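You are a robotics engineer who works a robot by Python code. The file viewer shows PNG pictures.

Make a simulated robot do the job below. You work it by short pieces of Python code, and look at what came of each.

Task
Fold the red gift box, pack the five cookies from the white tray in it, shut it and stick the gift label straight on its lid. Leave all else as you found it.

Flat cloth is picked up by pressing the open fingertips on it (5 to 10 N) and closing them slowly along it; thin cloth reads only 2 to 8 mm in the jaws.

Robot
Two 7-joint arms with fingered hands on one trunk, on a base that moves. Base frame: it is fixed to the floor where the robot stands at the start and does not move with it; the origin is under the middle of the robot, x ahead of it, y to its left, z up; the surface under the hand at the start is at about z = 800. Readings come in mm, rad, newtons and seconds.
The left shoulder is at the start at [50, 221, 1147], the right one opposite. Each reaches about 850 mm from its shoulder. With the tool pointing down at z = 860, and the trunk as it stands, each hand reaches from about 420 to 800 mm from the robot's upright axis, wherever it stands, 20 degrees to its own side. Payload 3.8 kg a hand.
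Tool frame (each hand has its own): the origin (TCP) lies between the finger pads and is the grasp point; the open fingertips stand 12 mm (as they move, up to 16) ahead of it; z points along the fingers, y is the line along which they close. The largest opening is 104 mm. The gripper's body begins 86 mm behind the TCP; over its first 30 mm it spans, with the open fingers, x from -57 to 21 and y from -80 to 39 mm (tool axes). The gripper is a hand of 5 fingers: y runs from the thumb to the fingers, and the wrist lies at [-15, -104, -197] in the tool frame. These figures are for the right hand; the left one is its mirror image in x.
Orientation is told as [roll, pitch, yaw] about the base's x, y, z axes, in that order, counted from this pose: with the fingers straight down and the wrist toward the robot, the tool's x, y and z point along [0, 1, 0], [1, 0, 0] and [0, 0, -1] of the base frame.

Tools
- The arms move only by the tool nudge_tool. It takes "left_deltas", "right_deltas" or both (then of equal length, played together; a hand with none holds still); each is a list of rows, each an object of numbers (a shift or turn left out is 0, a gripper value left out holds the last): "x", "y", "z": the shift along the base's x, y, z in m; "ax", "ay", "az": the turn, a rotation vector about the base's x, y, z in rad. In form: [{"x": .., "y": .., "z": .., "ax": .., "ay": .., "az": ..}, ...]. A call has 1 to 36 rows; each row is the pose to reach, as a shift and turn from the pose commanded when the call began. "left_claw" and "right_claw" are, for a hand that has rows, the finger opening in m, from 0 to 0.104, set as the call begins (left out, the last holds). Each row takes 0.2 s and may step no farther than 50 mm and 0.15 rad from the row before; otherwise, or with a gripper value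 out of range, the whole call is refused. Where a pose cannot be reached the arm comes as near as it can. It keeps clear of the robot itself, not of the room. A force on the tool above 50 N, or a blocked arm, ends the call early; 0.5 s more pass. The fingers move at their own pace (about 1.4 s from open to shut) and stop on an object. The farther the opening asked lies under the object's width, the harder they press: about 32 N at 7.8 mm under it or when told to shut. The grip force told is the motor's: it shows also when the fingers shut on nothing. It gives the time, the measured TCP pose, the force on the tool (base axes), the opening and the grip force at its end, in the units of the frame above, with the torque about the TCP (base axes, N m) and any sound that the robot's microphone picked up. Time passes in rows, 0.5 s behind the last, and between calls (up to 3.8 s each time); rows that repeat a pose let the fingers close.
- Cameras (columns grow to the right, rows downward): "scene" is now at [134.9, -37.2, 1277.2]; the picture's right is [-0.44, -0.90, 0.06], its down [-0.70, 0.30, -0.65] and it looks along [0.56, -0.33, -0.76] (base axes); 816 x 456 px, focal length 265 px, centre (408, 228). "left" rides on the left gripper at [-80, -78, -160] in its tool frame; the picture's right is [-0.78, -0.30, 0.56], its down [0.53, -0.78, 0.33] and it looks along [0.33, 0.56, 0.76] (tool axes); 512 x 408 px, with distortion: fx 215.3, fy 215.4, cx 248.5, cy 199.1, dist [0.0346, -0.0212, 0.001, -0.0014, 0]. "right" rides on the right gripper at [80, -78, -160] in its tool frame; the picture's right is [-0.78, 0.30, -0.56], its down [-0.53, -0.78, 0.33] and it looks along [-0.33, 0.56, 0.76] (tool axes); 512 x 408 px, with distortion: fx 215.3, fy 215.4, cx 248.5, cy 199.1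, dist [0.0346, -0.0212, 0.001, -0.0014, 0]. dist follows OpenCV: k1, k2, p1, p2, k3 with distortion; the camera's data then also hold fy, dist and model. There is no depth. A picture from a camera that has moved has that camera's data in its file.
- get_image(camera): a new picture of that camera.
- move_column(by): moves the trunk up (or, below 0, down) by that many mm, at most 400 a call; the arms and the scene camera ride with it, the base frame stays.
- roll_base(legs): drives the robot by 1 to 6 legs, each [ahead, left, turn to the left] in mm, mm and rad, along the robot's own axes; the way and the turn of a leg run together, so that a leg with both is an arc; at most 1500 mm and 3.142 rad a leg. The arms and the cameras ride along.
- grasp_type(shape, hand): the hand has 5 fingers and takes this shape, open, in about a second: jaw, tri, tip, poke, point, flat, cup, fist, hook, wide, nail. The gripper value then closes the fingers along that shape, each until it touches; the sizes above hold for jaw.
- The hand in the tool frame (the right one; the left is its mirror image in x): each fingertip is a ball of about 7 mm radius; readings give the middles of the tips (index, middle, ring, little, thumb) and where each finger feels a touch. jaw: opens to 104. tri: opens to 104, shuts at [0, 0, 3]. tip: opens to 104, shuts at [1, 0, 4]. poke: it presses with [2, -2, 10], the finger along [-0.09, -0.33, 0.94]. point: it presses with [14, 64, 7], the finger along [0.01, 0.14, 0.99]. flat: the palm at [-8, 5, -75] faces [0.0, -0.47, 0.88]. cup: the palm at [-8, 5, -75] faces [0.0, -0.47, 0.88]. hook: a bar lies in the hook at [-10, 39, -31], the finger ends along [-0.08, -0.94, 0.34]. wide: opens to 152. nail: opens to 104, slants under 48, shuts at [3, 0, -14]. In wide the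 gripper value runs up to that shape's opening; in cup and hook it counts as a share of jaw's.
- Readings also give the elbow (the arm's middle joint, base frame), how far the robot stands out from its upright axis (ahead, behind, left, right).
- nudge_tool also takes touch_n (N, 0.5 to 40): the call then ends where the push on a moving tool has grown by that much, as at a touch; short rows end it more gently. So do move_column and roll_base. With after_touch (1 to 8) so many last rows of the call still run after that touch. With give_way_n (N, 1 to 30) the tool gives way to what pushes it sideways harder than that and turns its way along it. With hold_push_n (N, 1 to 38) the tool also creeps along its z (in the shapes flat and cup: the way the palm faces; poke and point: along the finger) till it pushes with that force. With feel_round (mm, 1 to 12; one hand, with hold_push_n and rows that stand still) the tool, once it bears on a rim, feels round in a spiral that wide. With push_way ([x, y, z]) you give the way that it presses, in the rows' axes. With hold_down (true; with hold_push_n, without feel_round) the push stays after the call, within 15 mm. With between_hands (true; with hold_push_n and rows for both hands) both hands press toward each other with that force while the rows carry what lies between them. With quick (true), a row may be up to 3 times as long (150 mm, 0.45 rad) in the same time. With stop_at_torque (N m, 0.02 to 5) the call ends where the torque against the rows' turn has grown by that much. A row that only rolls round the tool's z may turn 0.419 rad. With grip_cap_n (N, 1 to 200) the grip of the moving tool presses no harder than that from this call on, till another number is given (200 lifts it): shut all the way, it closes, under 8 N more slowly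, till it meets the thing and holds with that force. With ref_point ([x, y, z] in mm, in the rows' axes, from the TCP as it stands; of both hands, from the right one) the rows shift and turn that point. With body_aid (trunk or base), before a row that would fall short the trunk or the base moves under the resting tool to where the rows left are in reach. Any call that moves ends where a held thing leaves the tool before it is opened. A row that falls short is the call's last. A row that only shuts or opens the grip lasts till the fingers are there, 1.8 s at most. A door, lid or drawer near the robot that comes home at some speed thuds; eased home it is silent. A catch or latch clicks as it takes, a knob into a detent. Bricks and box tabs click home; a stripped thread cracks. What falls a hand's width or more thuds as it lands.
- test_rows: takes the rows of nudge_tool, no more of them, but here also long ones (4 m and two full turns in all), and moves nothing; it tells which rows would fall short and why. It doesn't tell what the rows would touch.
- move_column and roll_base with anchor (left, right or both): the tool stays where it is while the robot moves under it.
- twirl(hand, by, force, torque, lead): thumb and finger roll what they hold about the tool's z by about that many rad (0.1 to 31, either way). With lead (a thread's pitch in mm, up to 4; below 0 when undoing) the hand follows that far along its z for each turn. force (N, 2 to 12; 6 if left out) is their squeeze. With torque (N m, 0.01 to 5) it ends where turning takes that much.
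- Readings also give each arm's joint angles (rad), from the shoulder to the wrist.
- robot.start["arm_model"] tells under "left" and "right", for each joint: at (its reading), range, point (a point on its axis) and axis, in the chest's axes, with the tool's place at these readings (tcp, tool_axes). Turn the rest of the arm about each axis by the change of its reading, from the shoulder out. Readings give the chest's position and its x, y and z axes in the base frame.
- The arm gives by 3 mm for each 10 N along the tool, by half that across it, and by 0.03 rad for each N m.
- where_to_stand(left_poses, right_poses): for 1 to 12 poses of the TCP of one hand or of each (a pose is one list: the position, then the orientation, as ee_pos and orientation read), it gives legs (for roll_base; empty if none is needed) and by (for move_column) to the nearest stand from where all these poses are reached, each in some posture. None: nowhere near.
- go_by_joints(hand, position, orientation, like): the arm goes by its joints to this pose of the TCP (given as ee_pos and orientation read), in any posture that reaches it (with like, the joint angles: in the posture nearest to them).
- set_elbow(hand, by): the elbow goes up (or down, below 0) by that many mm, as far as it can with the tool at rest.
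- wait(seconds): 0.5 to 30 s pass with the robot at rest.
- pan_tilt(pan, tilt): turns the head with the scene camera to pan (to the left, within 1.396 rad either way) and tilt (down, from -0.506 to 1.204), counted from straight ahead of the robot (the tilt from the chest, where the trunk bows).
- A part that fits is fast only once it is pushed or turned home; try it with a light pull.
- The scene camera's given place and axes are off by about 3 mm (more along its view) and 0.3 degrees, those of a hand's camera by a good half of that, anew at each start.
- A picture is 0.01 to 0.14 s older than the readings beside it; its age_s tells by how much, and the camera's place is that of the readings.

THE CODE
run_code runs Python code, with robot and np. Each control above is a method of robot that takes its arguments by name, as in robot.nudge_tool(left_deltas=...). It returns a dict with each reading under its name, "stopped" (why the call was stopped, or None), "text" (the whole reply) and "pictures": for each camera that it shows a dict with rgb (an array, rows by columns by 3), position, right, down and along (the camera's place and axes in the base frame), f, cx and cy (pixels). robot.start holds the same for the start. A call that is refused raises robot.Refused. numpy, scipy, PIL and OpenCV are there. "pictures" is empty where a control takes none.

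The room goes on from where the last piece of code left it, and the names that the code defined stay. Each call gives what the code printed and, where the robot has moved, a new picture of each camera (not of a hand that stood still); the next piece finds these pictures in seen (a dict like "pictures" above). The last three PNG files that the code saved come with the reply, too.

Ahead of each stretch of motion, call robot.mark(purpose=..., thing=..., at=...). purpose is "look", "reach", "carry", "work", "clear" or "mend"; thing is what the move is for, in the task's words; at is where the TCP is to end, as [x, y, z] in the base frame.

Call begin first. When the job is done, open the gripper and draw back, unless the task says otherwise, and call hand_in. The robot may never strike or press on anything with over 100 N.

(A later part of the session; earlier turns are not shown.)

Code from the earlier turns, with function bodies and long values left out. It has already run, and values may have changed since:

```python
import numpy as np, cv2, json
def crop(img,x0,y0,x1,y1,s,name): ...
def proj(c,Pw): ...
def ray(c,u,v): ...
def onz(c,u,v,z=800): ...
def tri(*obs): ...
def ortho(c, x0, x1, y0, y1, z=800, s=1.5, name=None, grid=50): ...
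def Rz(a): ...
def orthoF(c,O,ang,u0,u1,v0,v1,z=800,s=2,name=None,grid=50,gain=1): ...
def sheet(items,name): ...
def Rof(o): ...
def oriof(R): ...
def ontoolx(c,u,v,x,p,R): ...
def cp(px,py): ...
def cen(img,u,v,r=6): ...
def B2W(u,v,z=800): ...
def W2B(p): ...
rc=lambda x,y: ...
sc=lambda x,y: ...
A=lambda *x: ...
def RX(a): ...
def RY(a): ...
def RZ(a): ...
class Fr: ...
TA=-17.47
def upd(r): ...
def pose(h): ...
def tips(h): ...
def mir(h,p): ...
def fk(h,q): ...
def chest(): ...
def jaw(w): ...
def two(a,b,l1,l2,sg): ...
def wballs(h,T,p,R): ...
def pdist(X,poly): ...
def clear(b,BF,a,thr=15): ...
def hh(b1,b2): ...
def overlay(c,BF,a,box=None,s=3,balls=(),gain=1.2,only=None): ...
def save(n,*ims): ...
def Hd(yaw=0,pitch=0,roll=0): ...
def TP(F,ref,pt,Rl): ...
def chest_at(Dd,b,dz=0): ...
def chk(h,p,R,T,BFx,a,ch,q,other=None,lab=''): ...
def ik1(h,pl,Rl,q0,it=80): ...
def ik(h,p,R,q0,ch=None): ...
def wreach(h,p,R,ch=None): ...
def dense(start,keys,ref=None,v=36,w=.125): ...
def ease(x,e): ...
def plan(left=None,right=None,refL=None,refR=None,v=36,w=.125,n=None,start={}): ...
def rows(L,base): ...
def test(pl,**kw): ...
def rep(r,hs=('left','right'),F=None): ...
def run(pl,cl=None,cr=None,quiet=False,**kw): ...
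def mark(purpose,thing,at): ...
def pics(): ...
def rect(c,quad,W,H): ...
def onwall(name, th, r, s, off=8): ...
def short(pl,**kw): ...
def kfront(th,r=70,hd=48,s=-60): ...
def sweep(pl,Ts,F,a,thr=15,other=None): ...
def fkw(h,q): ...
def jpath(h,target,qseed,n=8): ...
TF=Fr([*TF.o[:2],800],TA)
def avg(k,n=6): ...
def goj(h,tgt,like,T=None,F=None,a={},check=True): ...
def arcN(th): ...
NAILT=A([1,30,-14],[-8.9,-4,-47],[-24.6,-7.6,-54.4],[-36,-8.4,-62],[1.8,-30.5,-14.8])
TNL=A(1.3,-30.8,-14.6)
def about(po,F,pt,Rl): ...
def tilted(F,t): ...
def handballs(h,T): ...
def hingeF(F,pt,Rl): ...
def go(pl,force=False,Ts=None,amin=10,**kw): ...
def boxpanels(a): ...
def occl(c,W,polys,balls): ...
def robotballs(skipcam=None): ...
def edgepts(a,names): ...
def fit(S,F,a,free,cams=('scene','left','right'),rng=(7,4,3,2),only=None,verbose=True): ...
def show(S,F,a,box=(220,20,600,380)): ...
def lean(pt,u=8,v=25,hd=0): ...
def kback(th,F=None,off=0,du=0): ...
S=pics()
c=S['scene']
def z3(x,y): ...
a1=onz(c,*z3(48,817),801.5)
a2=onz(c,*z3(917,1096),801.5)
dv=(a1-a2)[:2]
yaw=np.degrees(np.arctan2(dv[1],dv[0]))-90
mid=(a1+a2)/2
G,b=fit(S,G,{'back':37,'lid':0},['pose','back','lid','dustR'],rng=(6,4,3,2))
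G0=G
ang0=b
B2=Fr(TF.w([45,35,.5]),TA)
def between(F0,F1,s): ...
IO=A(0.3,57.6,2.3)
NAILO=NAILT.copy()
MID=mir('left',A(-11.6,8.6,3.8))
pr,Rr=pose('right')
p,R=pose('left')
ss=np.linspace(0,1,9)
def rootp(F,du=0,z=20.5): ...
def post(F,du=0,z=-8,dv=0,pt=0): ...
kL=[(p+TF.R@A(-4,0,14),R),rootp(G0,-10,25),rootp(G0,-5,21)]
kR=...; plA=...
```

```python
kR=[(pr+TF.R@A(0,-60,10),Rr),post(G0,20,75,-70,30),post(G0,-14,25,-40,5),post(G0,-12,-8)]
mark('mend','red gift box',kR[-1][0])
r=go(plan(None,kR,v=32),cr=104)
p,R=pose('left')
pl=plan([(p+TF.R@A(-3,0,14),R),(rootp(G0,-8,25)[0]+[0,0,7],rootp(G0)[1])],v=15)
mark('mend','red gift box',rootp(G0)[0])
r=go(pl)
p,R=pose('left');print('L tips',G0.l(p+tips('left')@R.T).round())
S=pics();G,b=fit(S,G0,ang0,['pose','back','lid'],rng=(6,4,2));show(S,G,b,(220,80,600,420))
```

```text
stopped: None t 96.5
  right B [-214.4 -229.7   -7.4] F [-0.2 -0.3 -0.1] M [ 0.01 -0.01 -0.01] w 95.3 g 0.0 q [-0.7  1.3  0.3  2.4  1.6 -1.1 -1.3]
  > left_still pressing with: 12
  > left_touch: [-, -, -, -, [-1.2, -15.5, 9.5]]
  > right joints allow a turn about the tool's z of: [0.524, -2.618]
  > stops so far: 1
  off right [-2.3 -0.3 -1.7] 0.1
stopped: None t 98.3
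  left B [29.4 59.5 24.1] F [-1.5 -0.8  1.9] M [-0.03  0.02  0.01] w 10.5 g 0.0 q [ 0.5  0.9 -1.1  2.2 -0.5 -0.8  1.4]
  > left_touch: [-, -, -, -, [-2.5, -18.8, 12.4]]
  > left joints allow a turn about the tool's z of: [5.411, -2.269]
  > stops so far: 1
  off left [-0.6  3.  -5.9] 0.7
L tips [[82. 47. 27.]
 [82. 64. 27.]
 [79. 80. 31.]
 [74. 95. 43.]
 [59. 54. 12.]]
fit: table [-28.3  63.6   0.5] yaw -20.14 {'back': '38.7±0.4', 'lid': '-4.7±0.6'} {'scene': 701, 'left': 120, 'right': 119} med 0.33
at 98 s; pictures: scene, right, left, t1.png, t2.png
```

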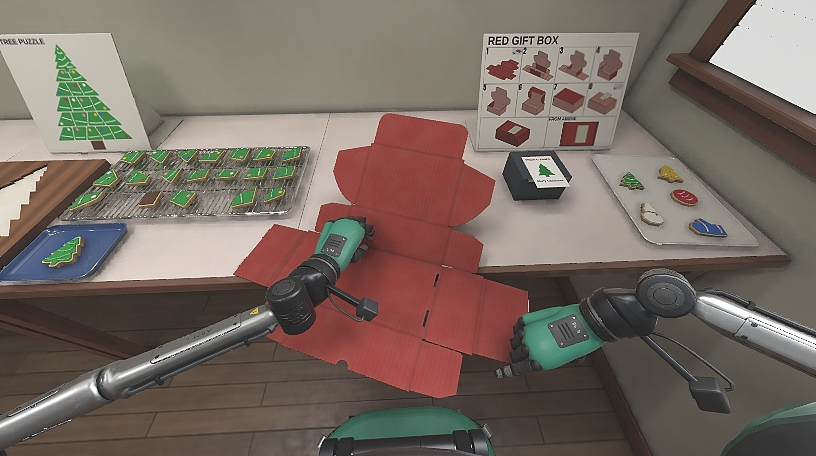

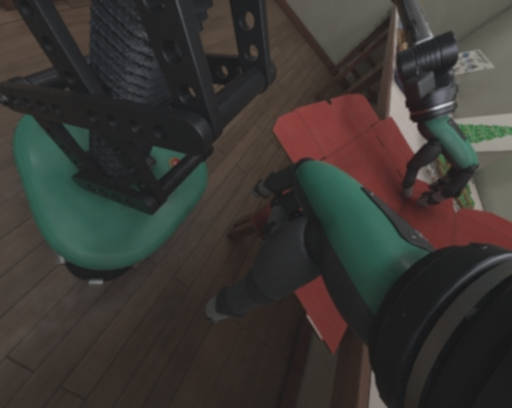

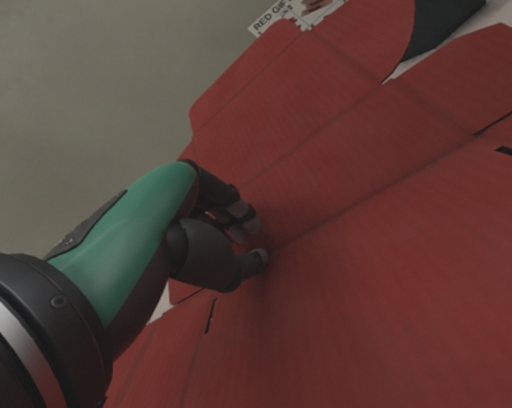

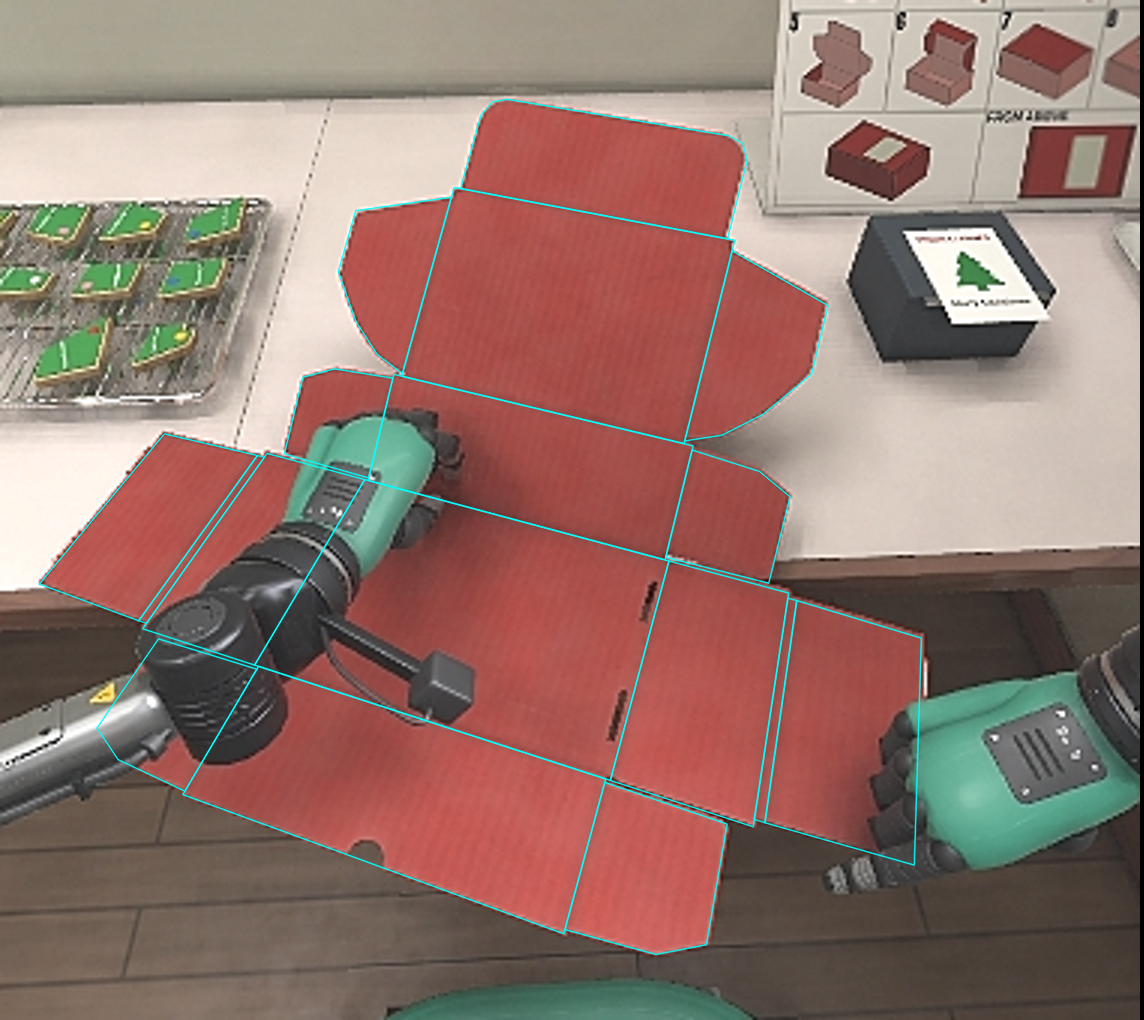

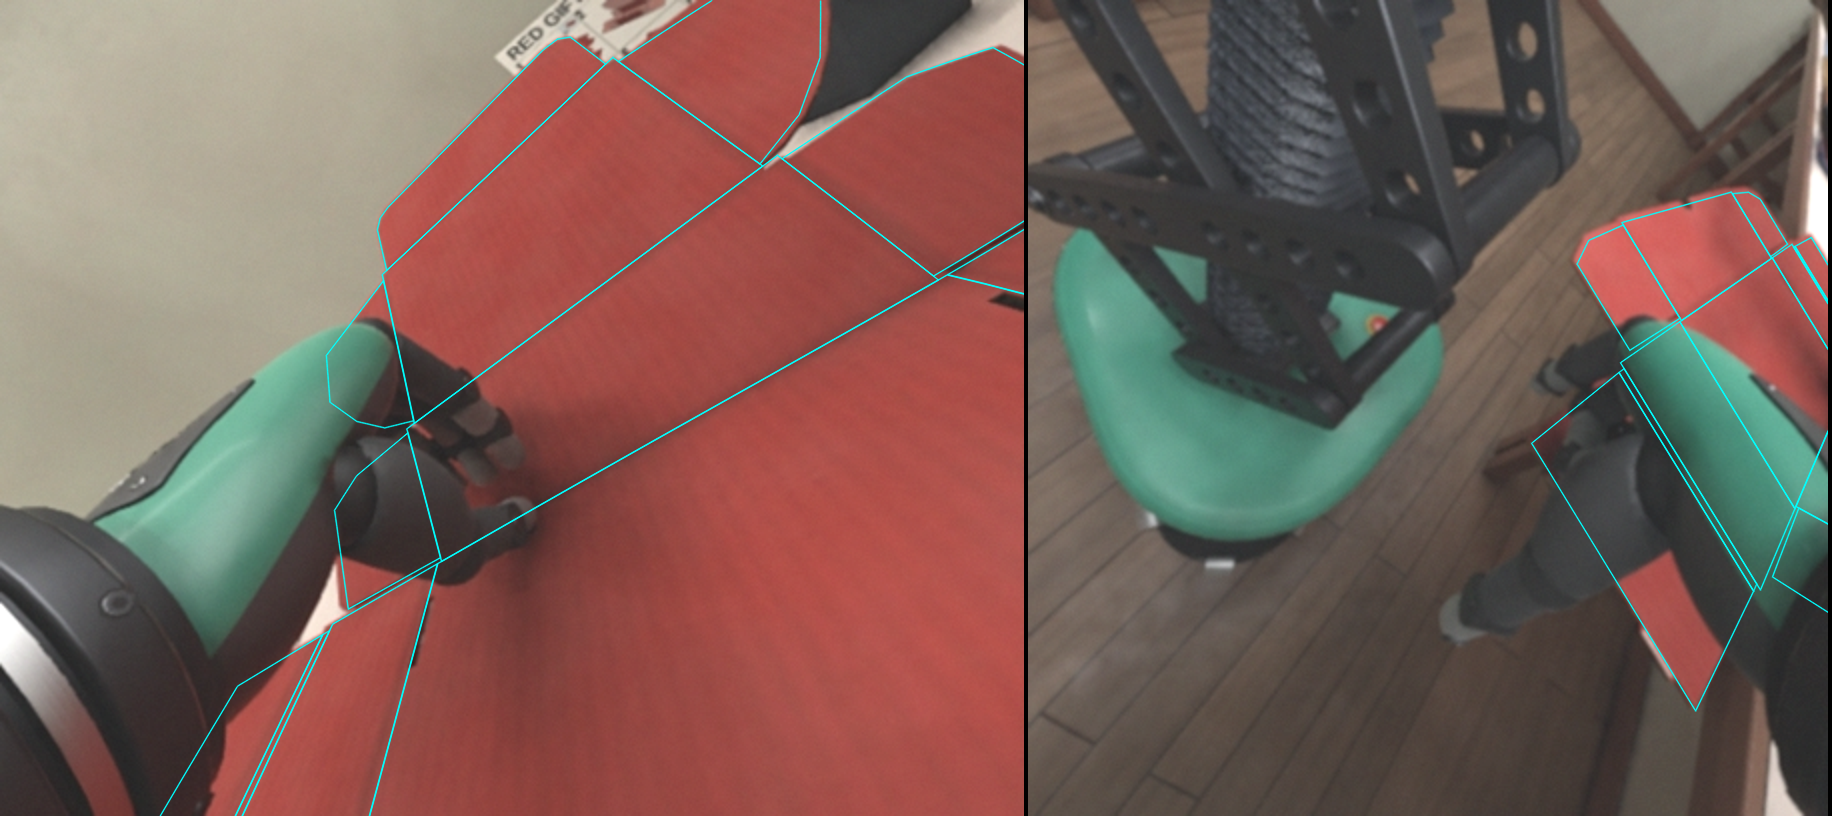

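```python
G0=G;p,R=pose('left');tl=tips('left')[4];Rl=G0.R.T@R
def rootp(F,du=0): return TP(F,tl,[74+du,54,14],Rl)
ss=np.linspace(0,1,9)
pl=plan([rootp(G0,-6)]+[rootp(between(G0,B2,s)) for s in ss],[post(G0,-6)]+[post(between(G0,B2,s)) for s in ss],v=9)
# keep the two hands in step
N=20;seq=[-1,-.5,0]+[ease((i+1)/N,.12) for i in range(N)]
pl={'left':[rootp(between(G0,B2,max(s,0)),8*min(s,0)) for s in seq],'right':[post(between(G0,B2,max(s,0)),8*min(s,0)) for s in seq]}
mark('mend','red gift box',pl['right'][-1][0])
r=go(pl)
S=pics();G,b=fit(S,B2,ang0,['pose','back','lid'],rng=(10,6,4,2));show(S,G,b,(220,60,600,400))
```

```text
stopped: None t 104.9
  left B [99.6 60.6 25.1] F [-0.5  0.3  0.9] M [0.   0.03 0.  ] w 10.1 g 0.1 q [ 0.6  0.6 -1.1  1.9 -0.5 -1.1  1.3]
  right B [ -51.2 -300.3   -5.7] F [-9.3  0.8 -0.2] M [ 0.07  0.09 -0.57] w 96.6 g 0.2 q [ 0.4  1.1 -0.4  1.7  1.7 -1.5 -1.4]
  > left_touch: [-, -, -, -, [-3.1, -15.9, 13.4]]
  > right_touch: [-, -, -, -, [0.3, -61.5, 5.5]]
  > left joints allow a turn about the tool's z of: [1.571, -1.92]
  > right joints allow a turn about the tool's z of: [2.967, -2.094]
  > stops so far: 1
  off right [-2.9  0.7  0. ] 1.1
fit: table [43.2 29.2  0.5] yaw 0.27 {'back': '33.9±0.4', 'lid': '-3.5±0.5'} {'scene': 703, 'left': 96, 'right': 159} med 0.36
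at 105 s; pictures: scene, right, left, t1.png, t2.png
```

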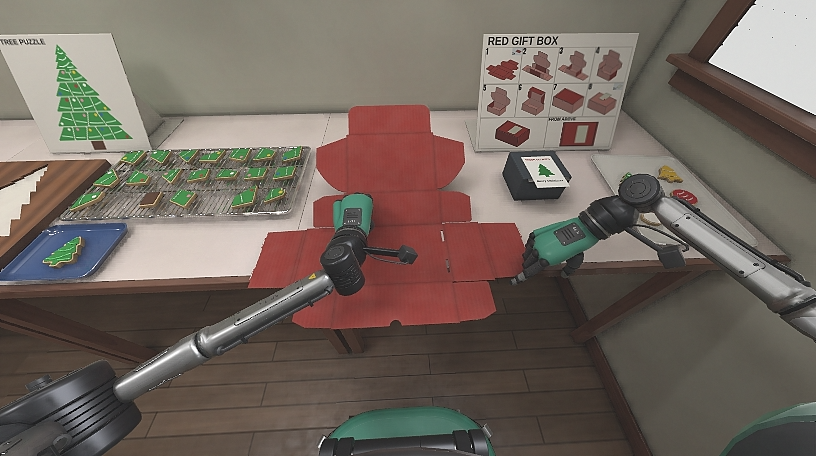

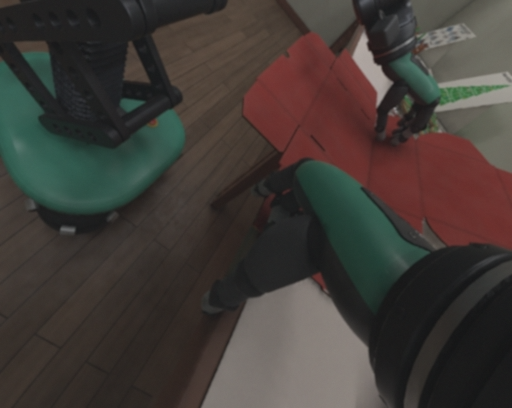

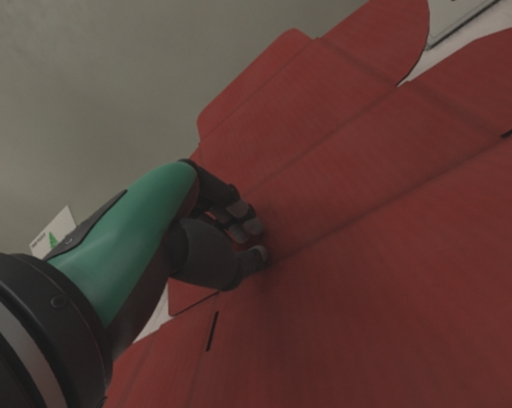

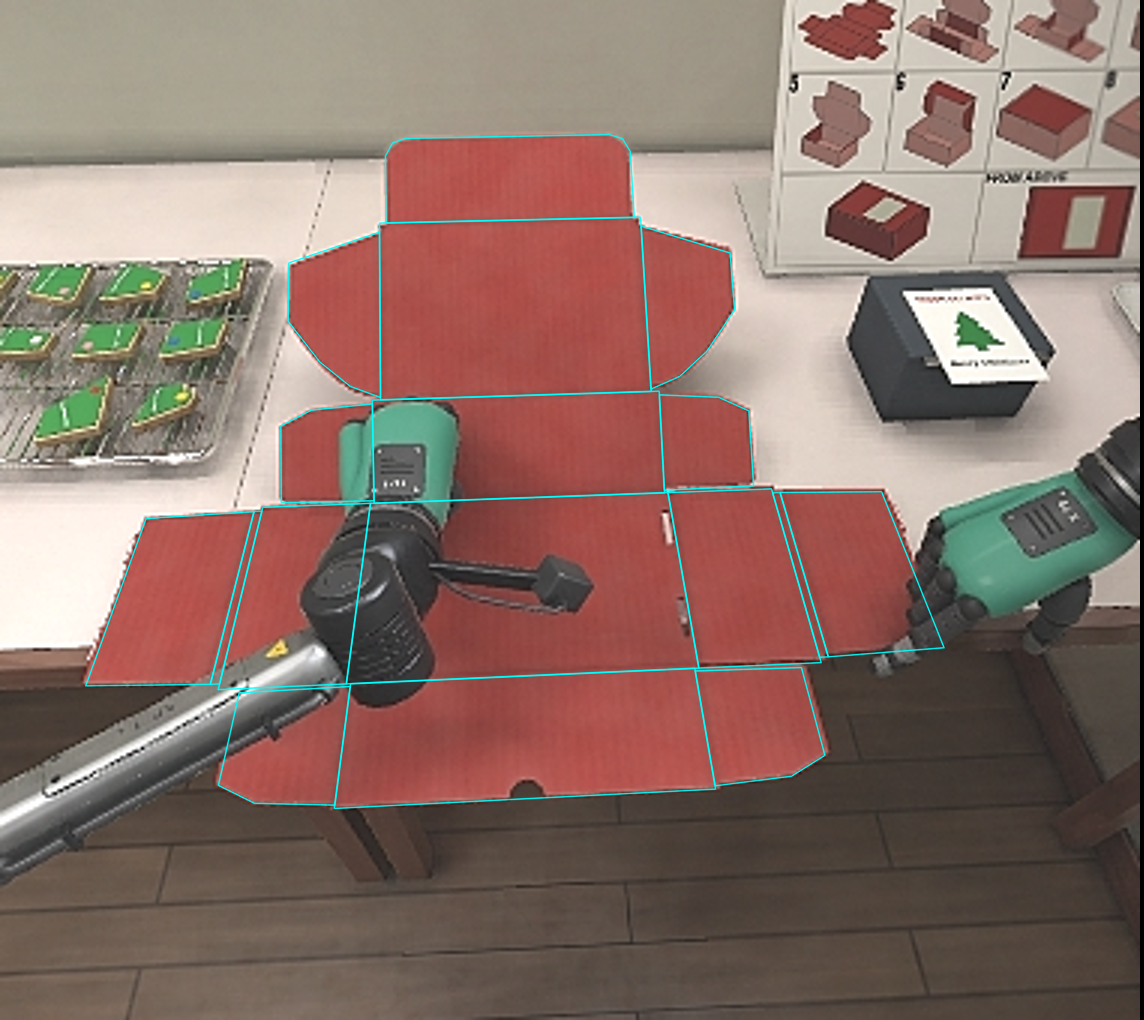

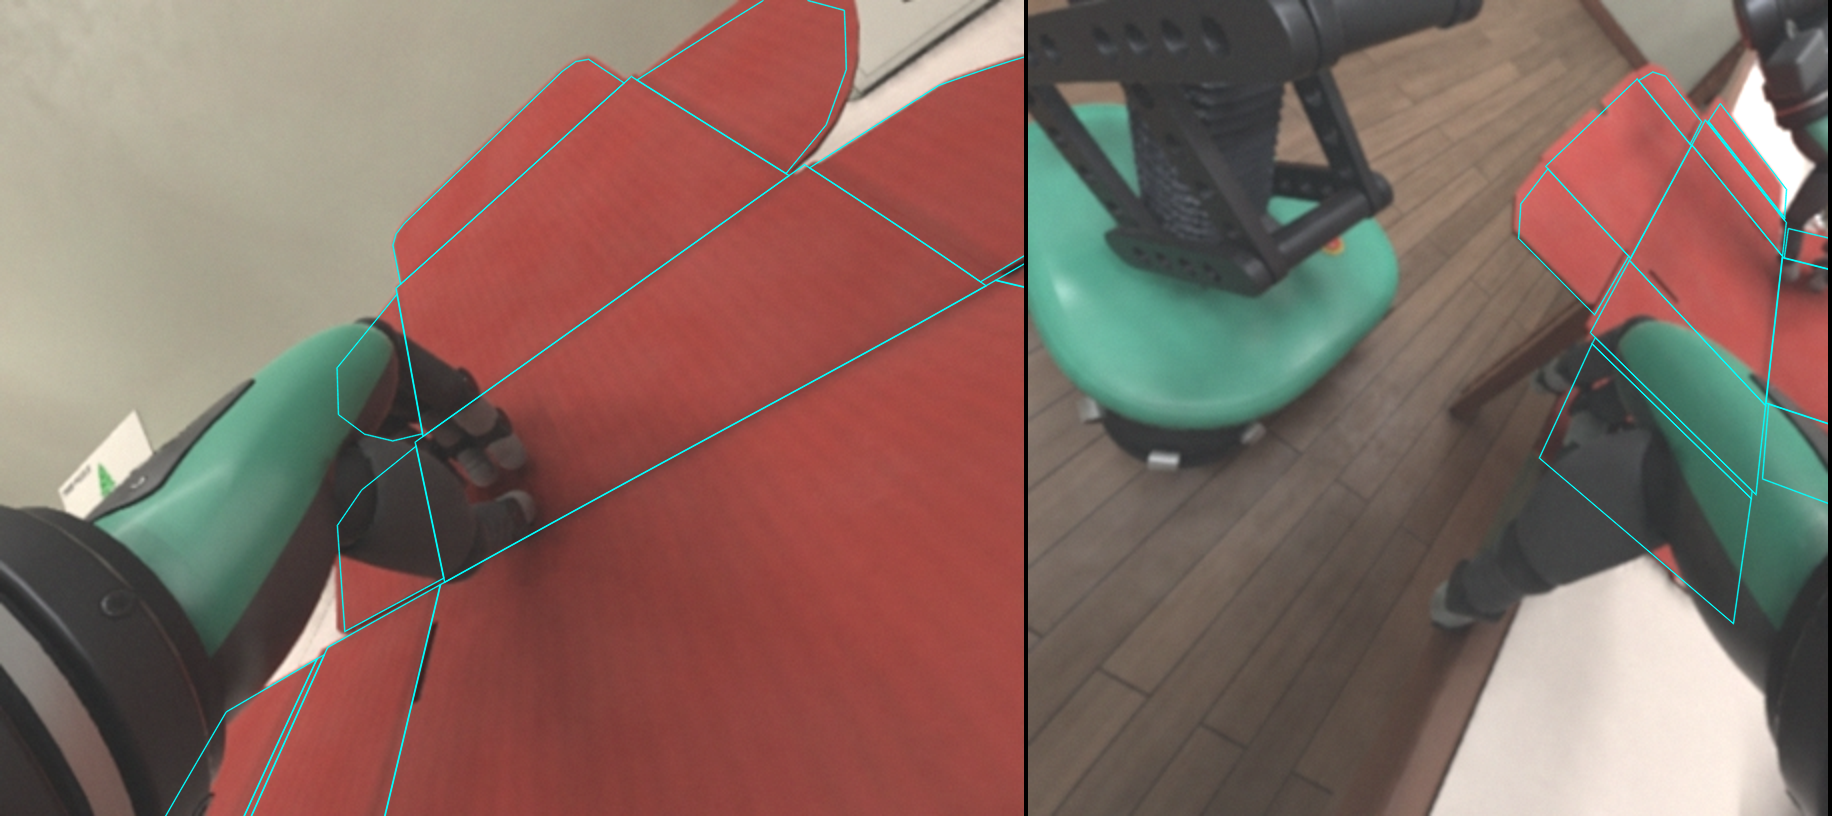

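```python
BF=G;AN={'back':34,'lid':-3.5}
def kfront(th,r=69,s=-42,hd=-5,off=9):
    return TP(BF,TNL,onwall('front',th,r,s,off),Hd(hd,np.interp(th,[10,60,100,140],[32,20,12,5])))
HOLDF=TP(BF,[0,0,12.2],[12,55,2.5],Hd(-85))
bl=wballs('left',jaw(80),*HOLDF)
for t in(-10,0,30,60,90,120,140):
    po=kfront(t);b=wballs('right',NAILT,*po);a=dict(AN,front=max(t,0));print(t,round(wreach('right',*po)),clear(b,BF,a),hh(b,bl),'L',clear(bl,BF,a,20))
pr,Rr=pose('right');p,R=pose('left')
kR=[(pr+TF.R@A(-18,0,12),Rr),TP(BF,[0,0,0],[-70,-220,50],Hd(70,8)),TP(BF,[0,0,0],[-100,-90,55],Hd(20,15)),TP(BF,TNL,[-176,-42,20],Hd(-5,30)),kfront(-7,98),kfront(-5)]
kL=[(p+TF.R@A(-12,0,16),R),TP(BF,[0,0,12.2],[15,60,30],Hd(-55,8)),(HOLDF[0]+[0,0,10],HOLDF[1])]
pl=plan(kL,kR,v=30);print(short(pl),sweep(pl,{'left':jaw(50),'right':NAILT},BF,AN,thr=20),min(round(wreach('right',*x)) for x in pl['right']))
print(short(plan(None,kR+[kfront(t) for t in range(5,141,15)])))
```

```text
-10 336 {'base': (11, 'i2'), 'front': (3, 'i2')} (89, 'i1', 'i1') L {'base': (2, 'm2'), 'sideL': (10, 't2'), 'table': (4, 'm2')}
0 326 {'front': (0, 't2')} (91, 'i2', 'i1') L {'base': (2, 'm2'), 'sideL': (10, 't2'), 'table': (4, 'm2')}
30 296 {'front': (0, 't2')} (84, 'i2', 'i1') L {'base': (2, 'm2'), 'sideL': (10, 't2'), 'table': (4, 'm2')}
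60 288 {'front': (0, 't2')} (66, 'i1', 'palm') L {'base': (2, 'm2'), 'sideL': (10, 't2'), 'table': (4, 'm2')}
90 306 {'front': (1, 't2')} (49, 'i1', 'palm') L {'base': (2, 'm2'), 'sideL': (10, 't2'), 'table': (4, 'm2')}
120 342 {'front': (1, 't2')} (37, 'i2', 'm1') L {'base': (2, 'm2'), 'sideL': (10, 't2'), 'table': (4, 'm2')}
140 368 {'front': (1, 't2')} (31, 'i2', 'm1') L {'base': (2, 'm2'), 'front': (12, 't2'), 'frontL': (17, 't2'), 'sideL': (10, 't2'), 'table': (4, 'm2')}
N=20 right hand would fall short: row 12, 13, 14, 15, 16, 17, 18, 19 (row 12: joint 4 at its end (1 is at the shoulder); short by 16.0 mm and 0.105 rad; another posture of the arm reaches the last pose; with body_aid the robot looks for a place from which the rows  {'l:base': (3, 't2', 0), 'l:back': (15, 'm2', 0), 'l:table': (6, 't2', 0), 'r:inR': (16, 'i2', 0), 'hands': (93, 'i1', 'i1', 19), 'r:front': (3, 't2', 19), 'r:base': (16, 'i2', 19)} 236
N=24 right hand would fall short: row 11, 12, 13, 14, 15, 16, 17, 18, 19, 20 (row 11: joint 4 at its end (1 is at the shoulder); short by 4.0 mm and 0.017 rad; another posture of the arm reaches the last pose; with body_aid the robot looks for a place from which th
at 107 s; pictures: scene
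```

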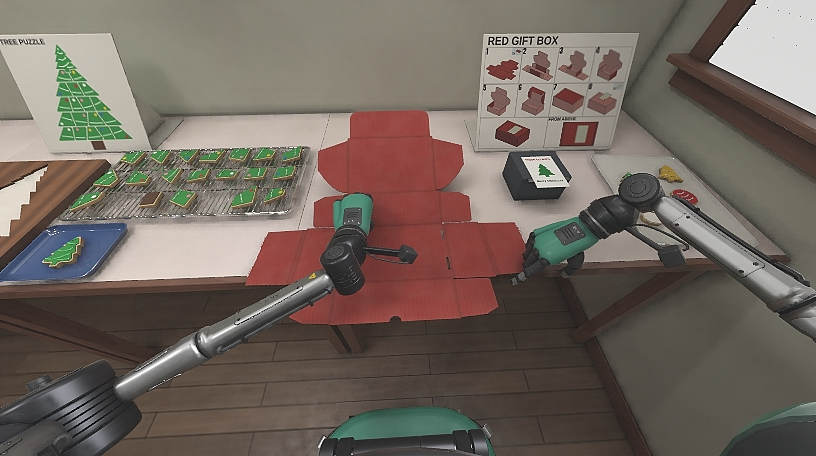

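```python
Sold=S;S=pics();r=robot.get_image(camera='scene');print(r['text'])
G,b=fit(S,BF,AN,['pose','back','lid','front','sideR','sideL'],rng=(8,6,4,2));show(S,G,b,(220,60,600,400))
save('t3.png',overlay(Sold['right'],BF,None,(200,0,512,300),3,gain=1.5),overlay(S['right'],BF,None,(200,0,512,300),3,gain=1.5))
```

```text
taken
fit: table [41.8 28.3  0.5] yaw 0.36 {'back': '34.8±0.3', 'lid': '-3.4±0.5', 'front': '2.8±0.5', 'sideR': '2.3±0.3', 'sideL': '1.0±0.2'} {'scene': 717, 'left': 106, 'right': 206} med 0.32
at 110 s; pictures: t1.png, t2.png, t3.png
```

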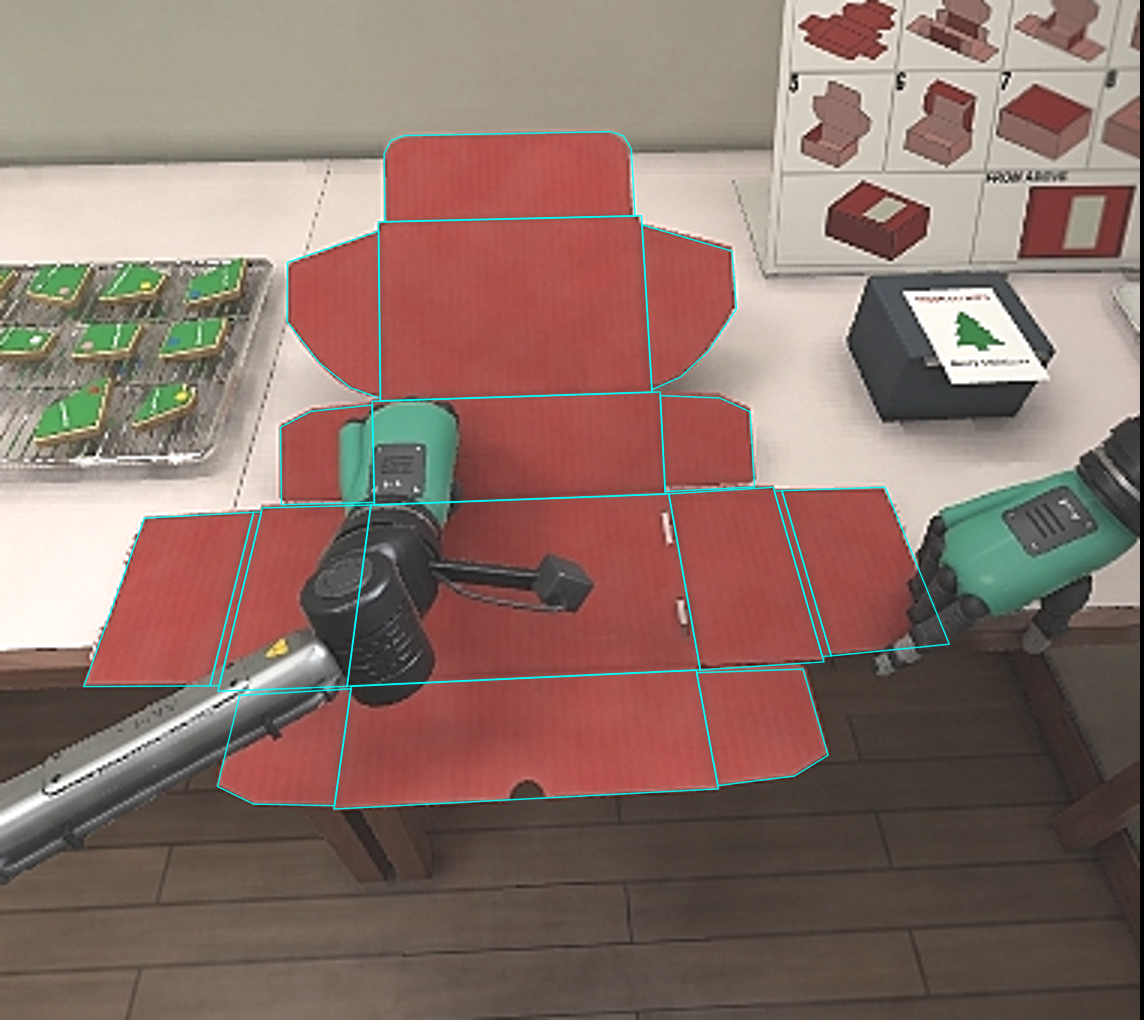

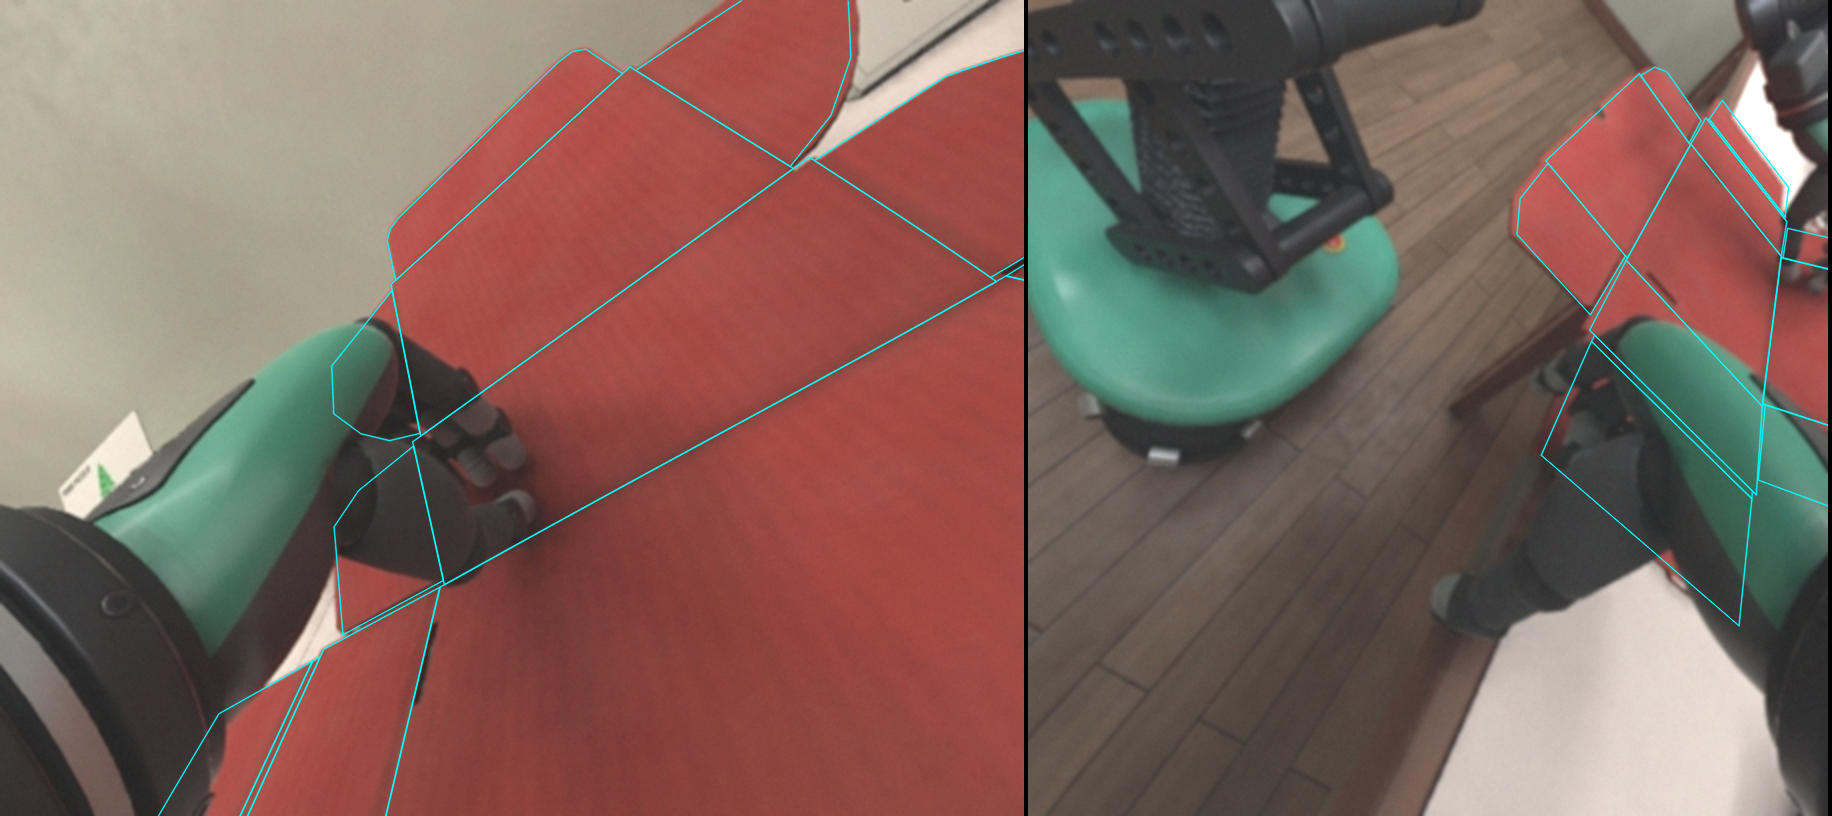

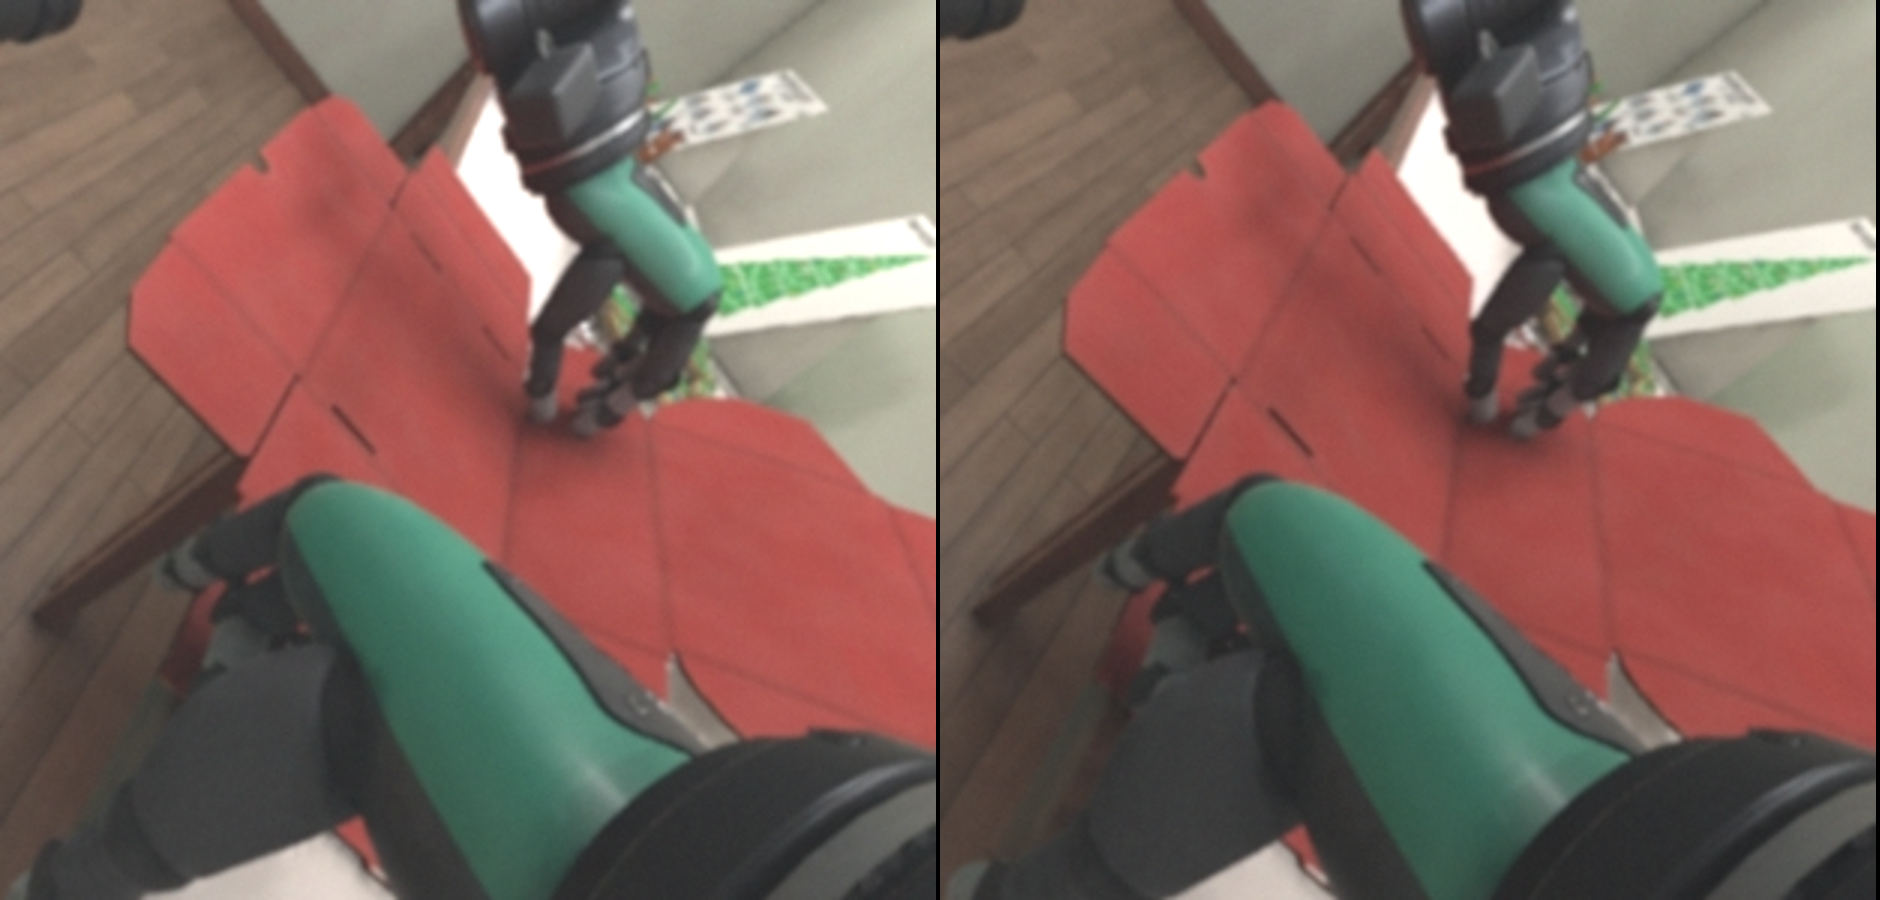

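```python
BF=Fr(TF.w([42.5,28.7,.5]),TA+.3)
HOLDF=TP(BF,[0,0,12.2],[12,55,2.5],Hd(-85))
kR=[(pr+TF.R@A(-15,0,22),Rr),TP(BF,[0,0,0],[-60,-230,45],Hd(70,3)),TP(BF,[0,0,0],[-55,-110,45],Hd(25,8)),TP(BF,[0,0,0],[-105,-48,42],Hd(-5,22)),TP(BF,TNL,[-174,-40,17],Hd(-8,32)),kfront(-7,97),kfront(-5)]
kL=[(p+TF.R@A(-12,0,16),R),TP(BF,[0,0,12.2],[15,60,30],Hd(-55,8)),(HOLDF[0]+[0,0,10],HOLDF[1])]
pl=plan(kL,kR,v=30);print(short(pl),sweep(pl,{'left':jaw(50),'right':NAILT},BF,AN,thr=20),min(round(wreach('right',*x)) for x in pl['right']))
print(short(plan(None,kR+[kfront(t) for t in range(5,141,15)])))
```

```text
N=21 every row is in reach {'l:base': (3, 't2', 0), 'l:back': (14, 'm2', 0), 'l:table': (6, 't2', 0), 'r:inR': (16, 'i2', 0), 'hands': (88, 'i1', 'i1', 14), 'r:front': (3, 't2', 20), 'r:base': (16, 'i2', 20)} 270
N=25 every row is in reach
at 112 s; pictures: scene, right
```

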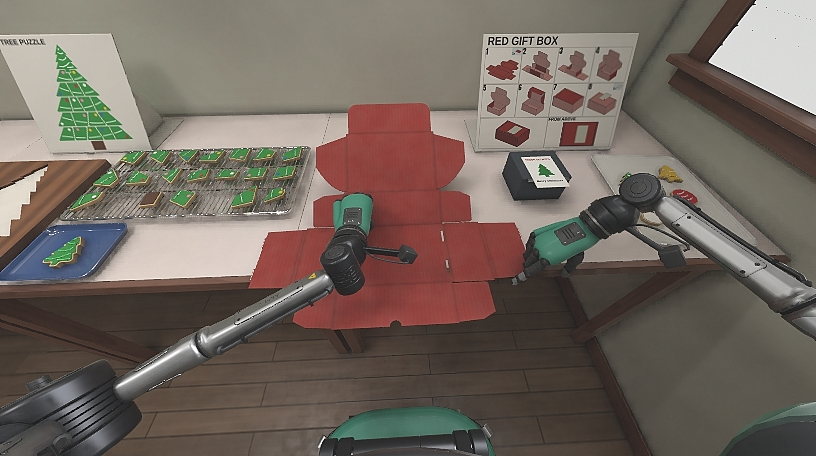

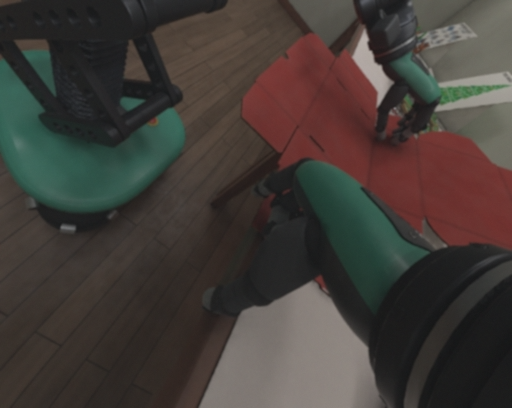

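```python
pl=plan(kL,kR[:-2]+[kfront(-7,101)],v=30)
mark('reach','red gift box',pl['right'][-1][0])
r=go(pl,cl=80,cr=46)
S=pics();G,b=fit(S,BF,AN,['pose','back','lid','front'],rng=(8,6,4,2))
p,R=pose('left');mark('work','red gift box',p-[0,0,10])
r=run({'left':[(p-[0,0,d],R) for d in(4,8,10,11,12,12,12,12)]},hold_push_n=26,push_way=[0,0,-1],hold_down=True);print(tips('left'))
S=pics();G,b=fit(S,G,b,['pose','back','lid','front'],rng=(6,4,2));show(S,G,b,(220,60,600,400))
```

```text
stopped: None t 117.5
  left B [15.3 54.8 25.2] F [-0.7 -0.6  0.3] M [ 0.02 -0.03  0.03] w 80.5 g 0.1 q [ 1.2  0.8 -1.3  1.7  1.6 -1.  -0.7]
  right B [-138.2  -48.   -16.3] F [-0.6  1.  -0.4] M [-0.   -0.02  0.02] w 45.9 g 0.1 q [-0.1  0.5 -1.1  2.2 -1.1 -1.3  1.3]
  > left joints allow a turn about the tool's z of: [2.443, -3.316]
  > right joints allow a turn about the tool's z of: [0.698, -5.934]
  > stops so far: 1
  off left [ 3.3 -0.2  0.5] 0.5
  off right [ 5.3 -1.7  0. ] 1.0
fit: table [43.2 26.9  0.5] yaw 0.58 {'back': '37.5±0.6', 'lid': '-6.7±0.8', 'front': '-0.6±0.2'} {'scene': 727, 'left': 126, 'right': 171} med 0.29
stopped: None t 119.5
  left B [14.7 54.2 13.7] F [-1.4  2.4 26.5] M [ 0.16  0.02 -0.04] w 81.3 g 0.0 q [ 1.2  0.8 -1.3  1.7  1.6 -1.  -0.8]
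  > left_mean force: [-1.27, 1.67, 27.17]
  > left_still pressing with: 26
  > left_touch: [-, [6.9, 45.9, 11.7], -, -, [-2.6, -54.0, 11.0]]
  > right_mean force: [-0.19, 0.18, 0.18]
  > left joints allow a turn about the tool's z of: [2.443, -3.316]
  > stops so far: 1
[[ -6.5  46.3   4.3]
 [ 10.9  46.1   3.8]
 [ 27.3  48.6   0. ]
 [ 41.8  47.4 -14.7]
 [  0.  -47.7   2.8]]
fit: table [43.1 27.3  0.5] yaw 0.57 {'back': '36.8±0.5', 'lid': '-5.9±0.7', 'front': '-0.1±0.2'} {'scene': 729, 'left': 191, 'right': 190} med 0.34
at 120 s; pictures: scene, right, left, t1.png, t2.png
```

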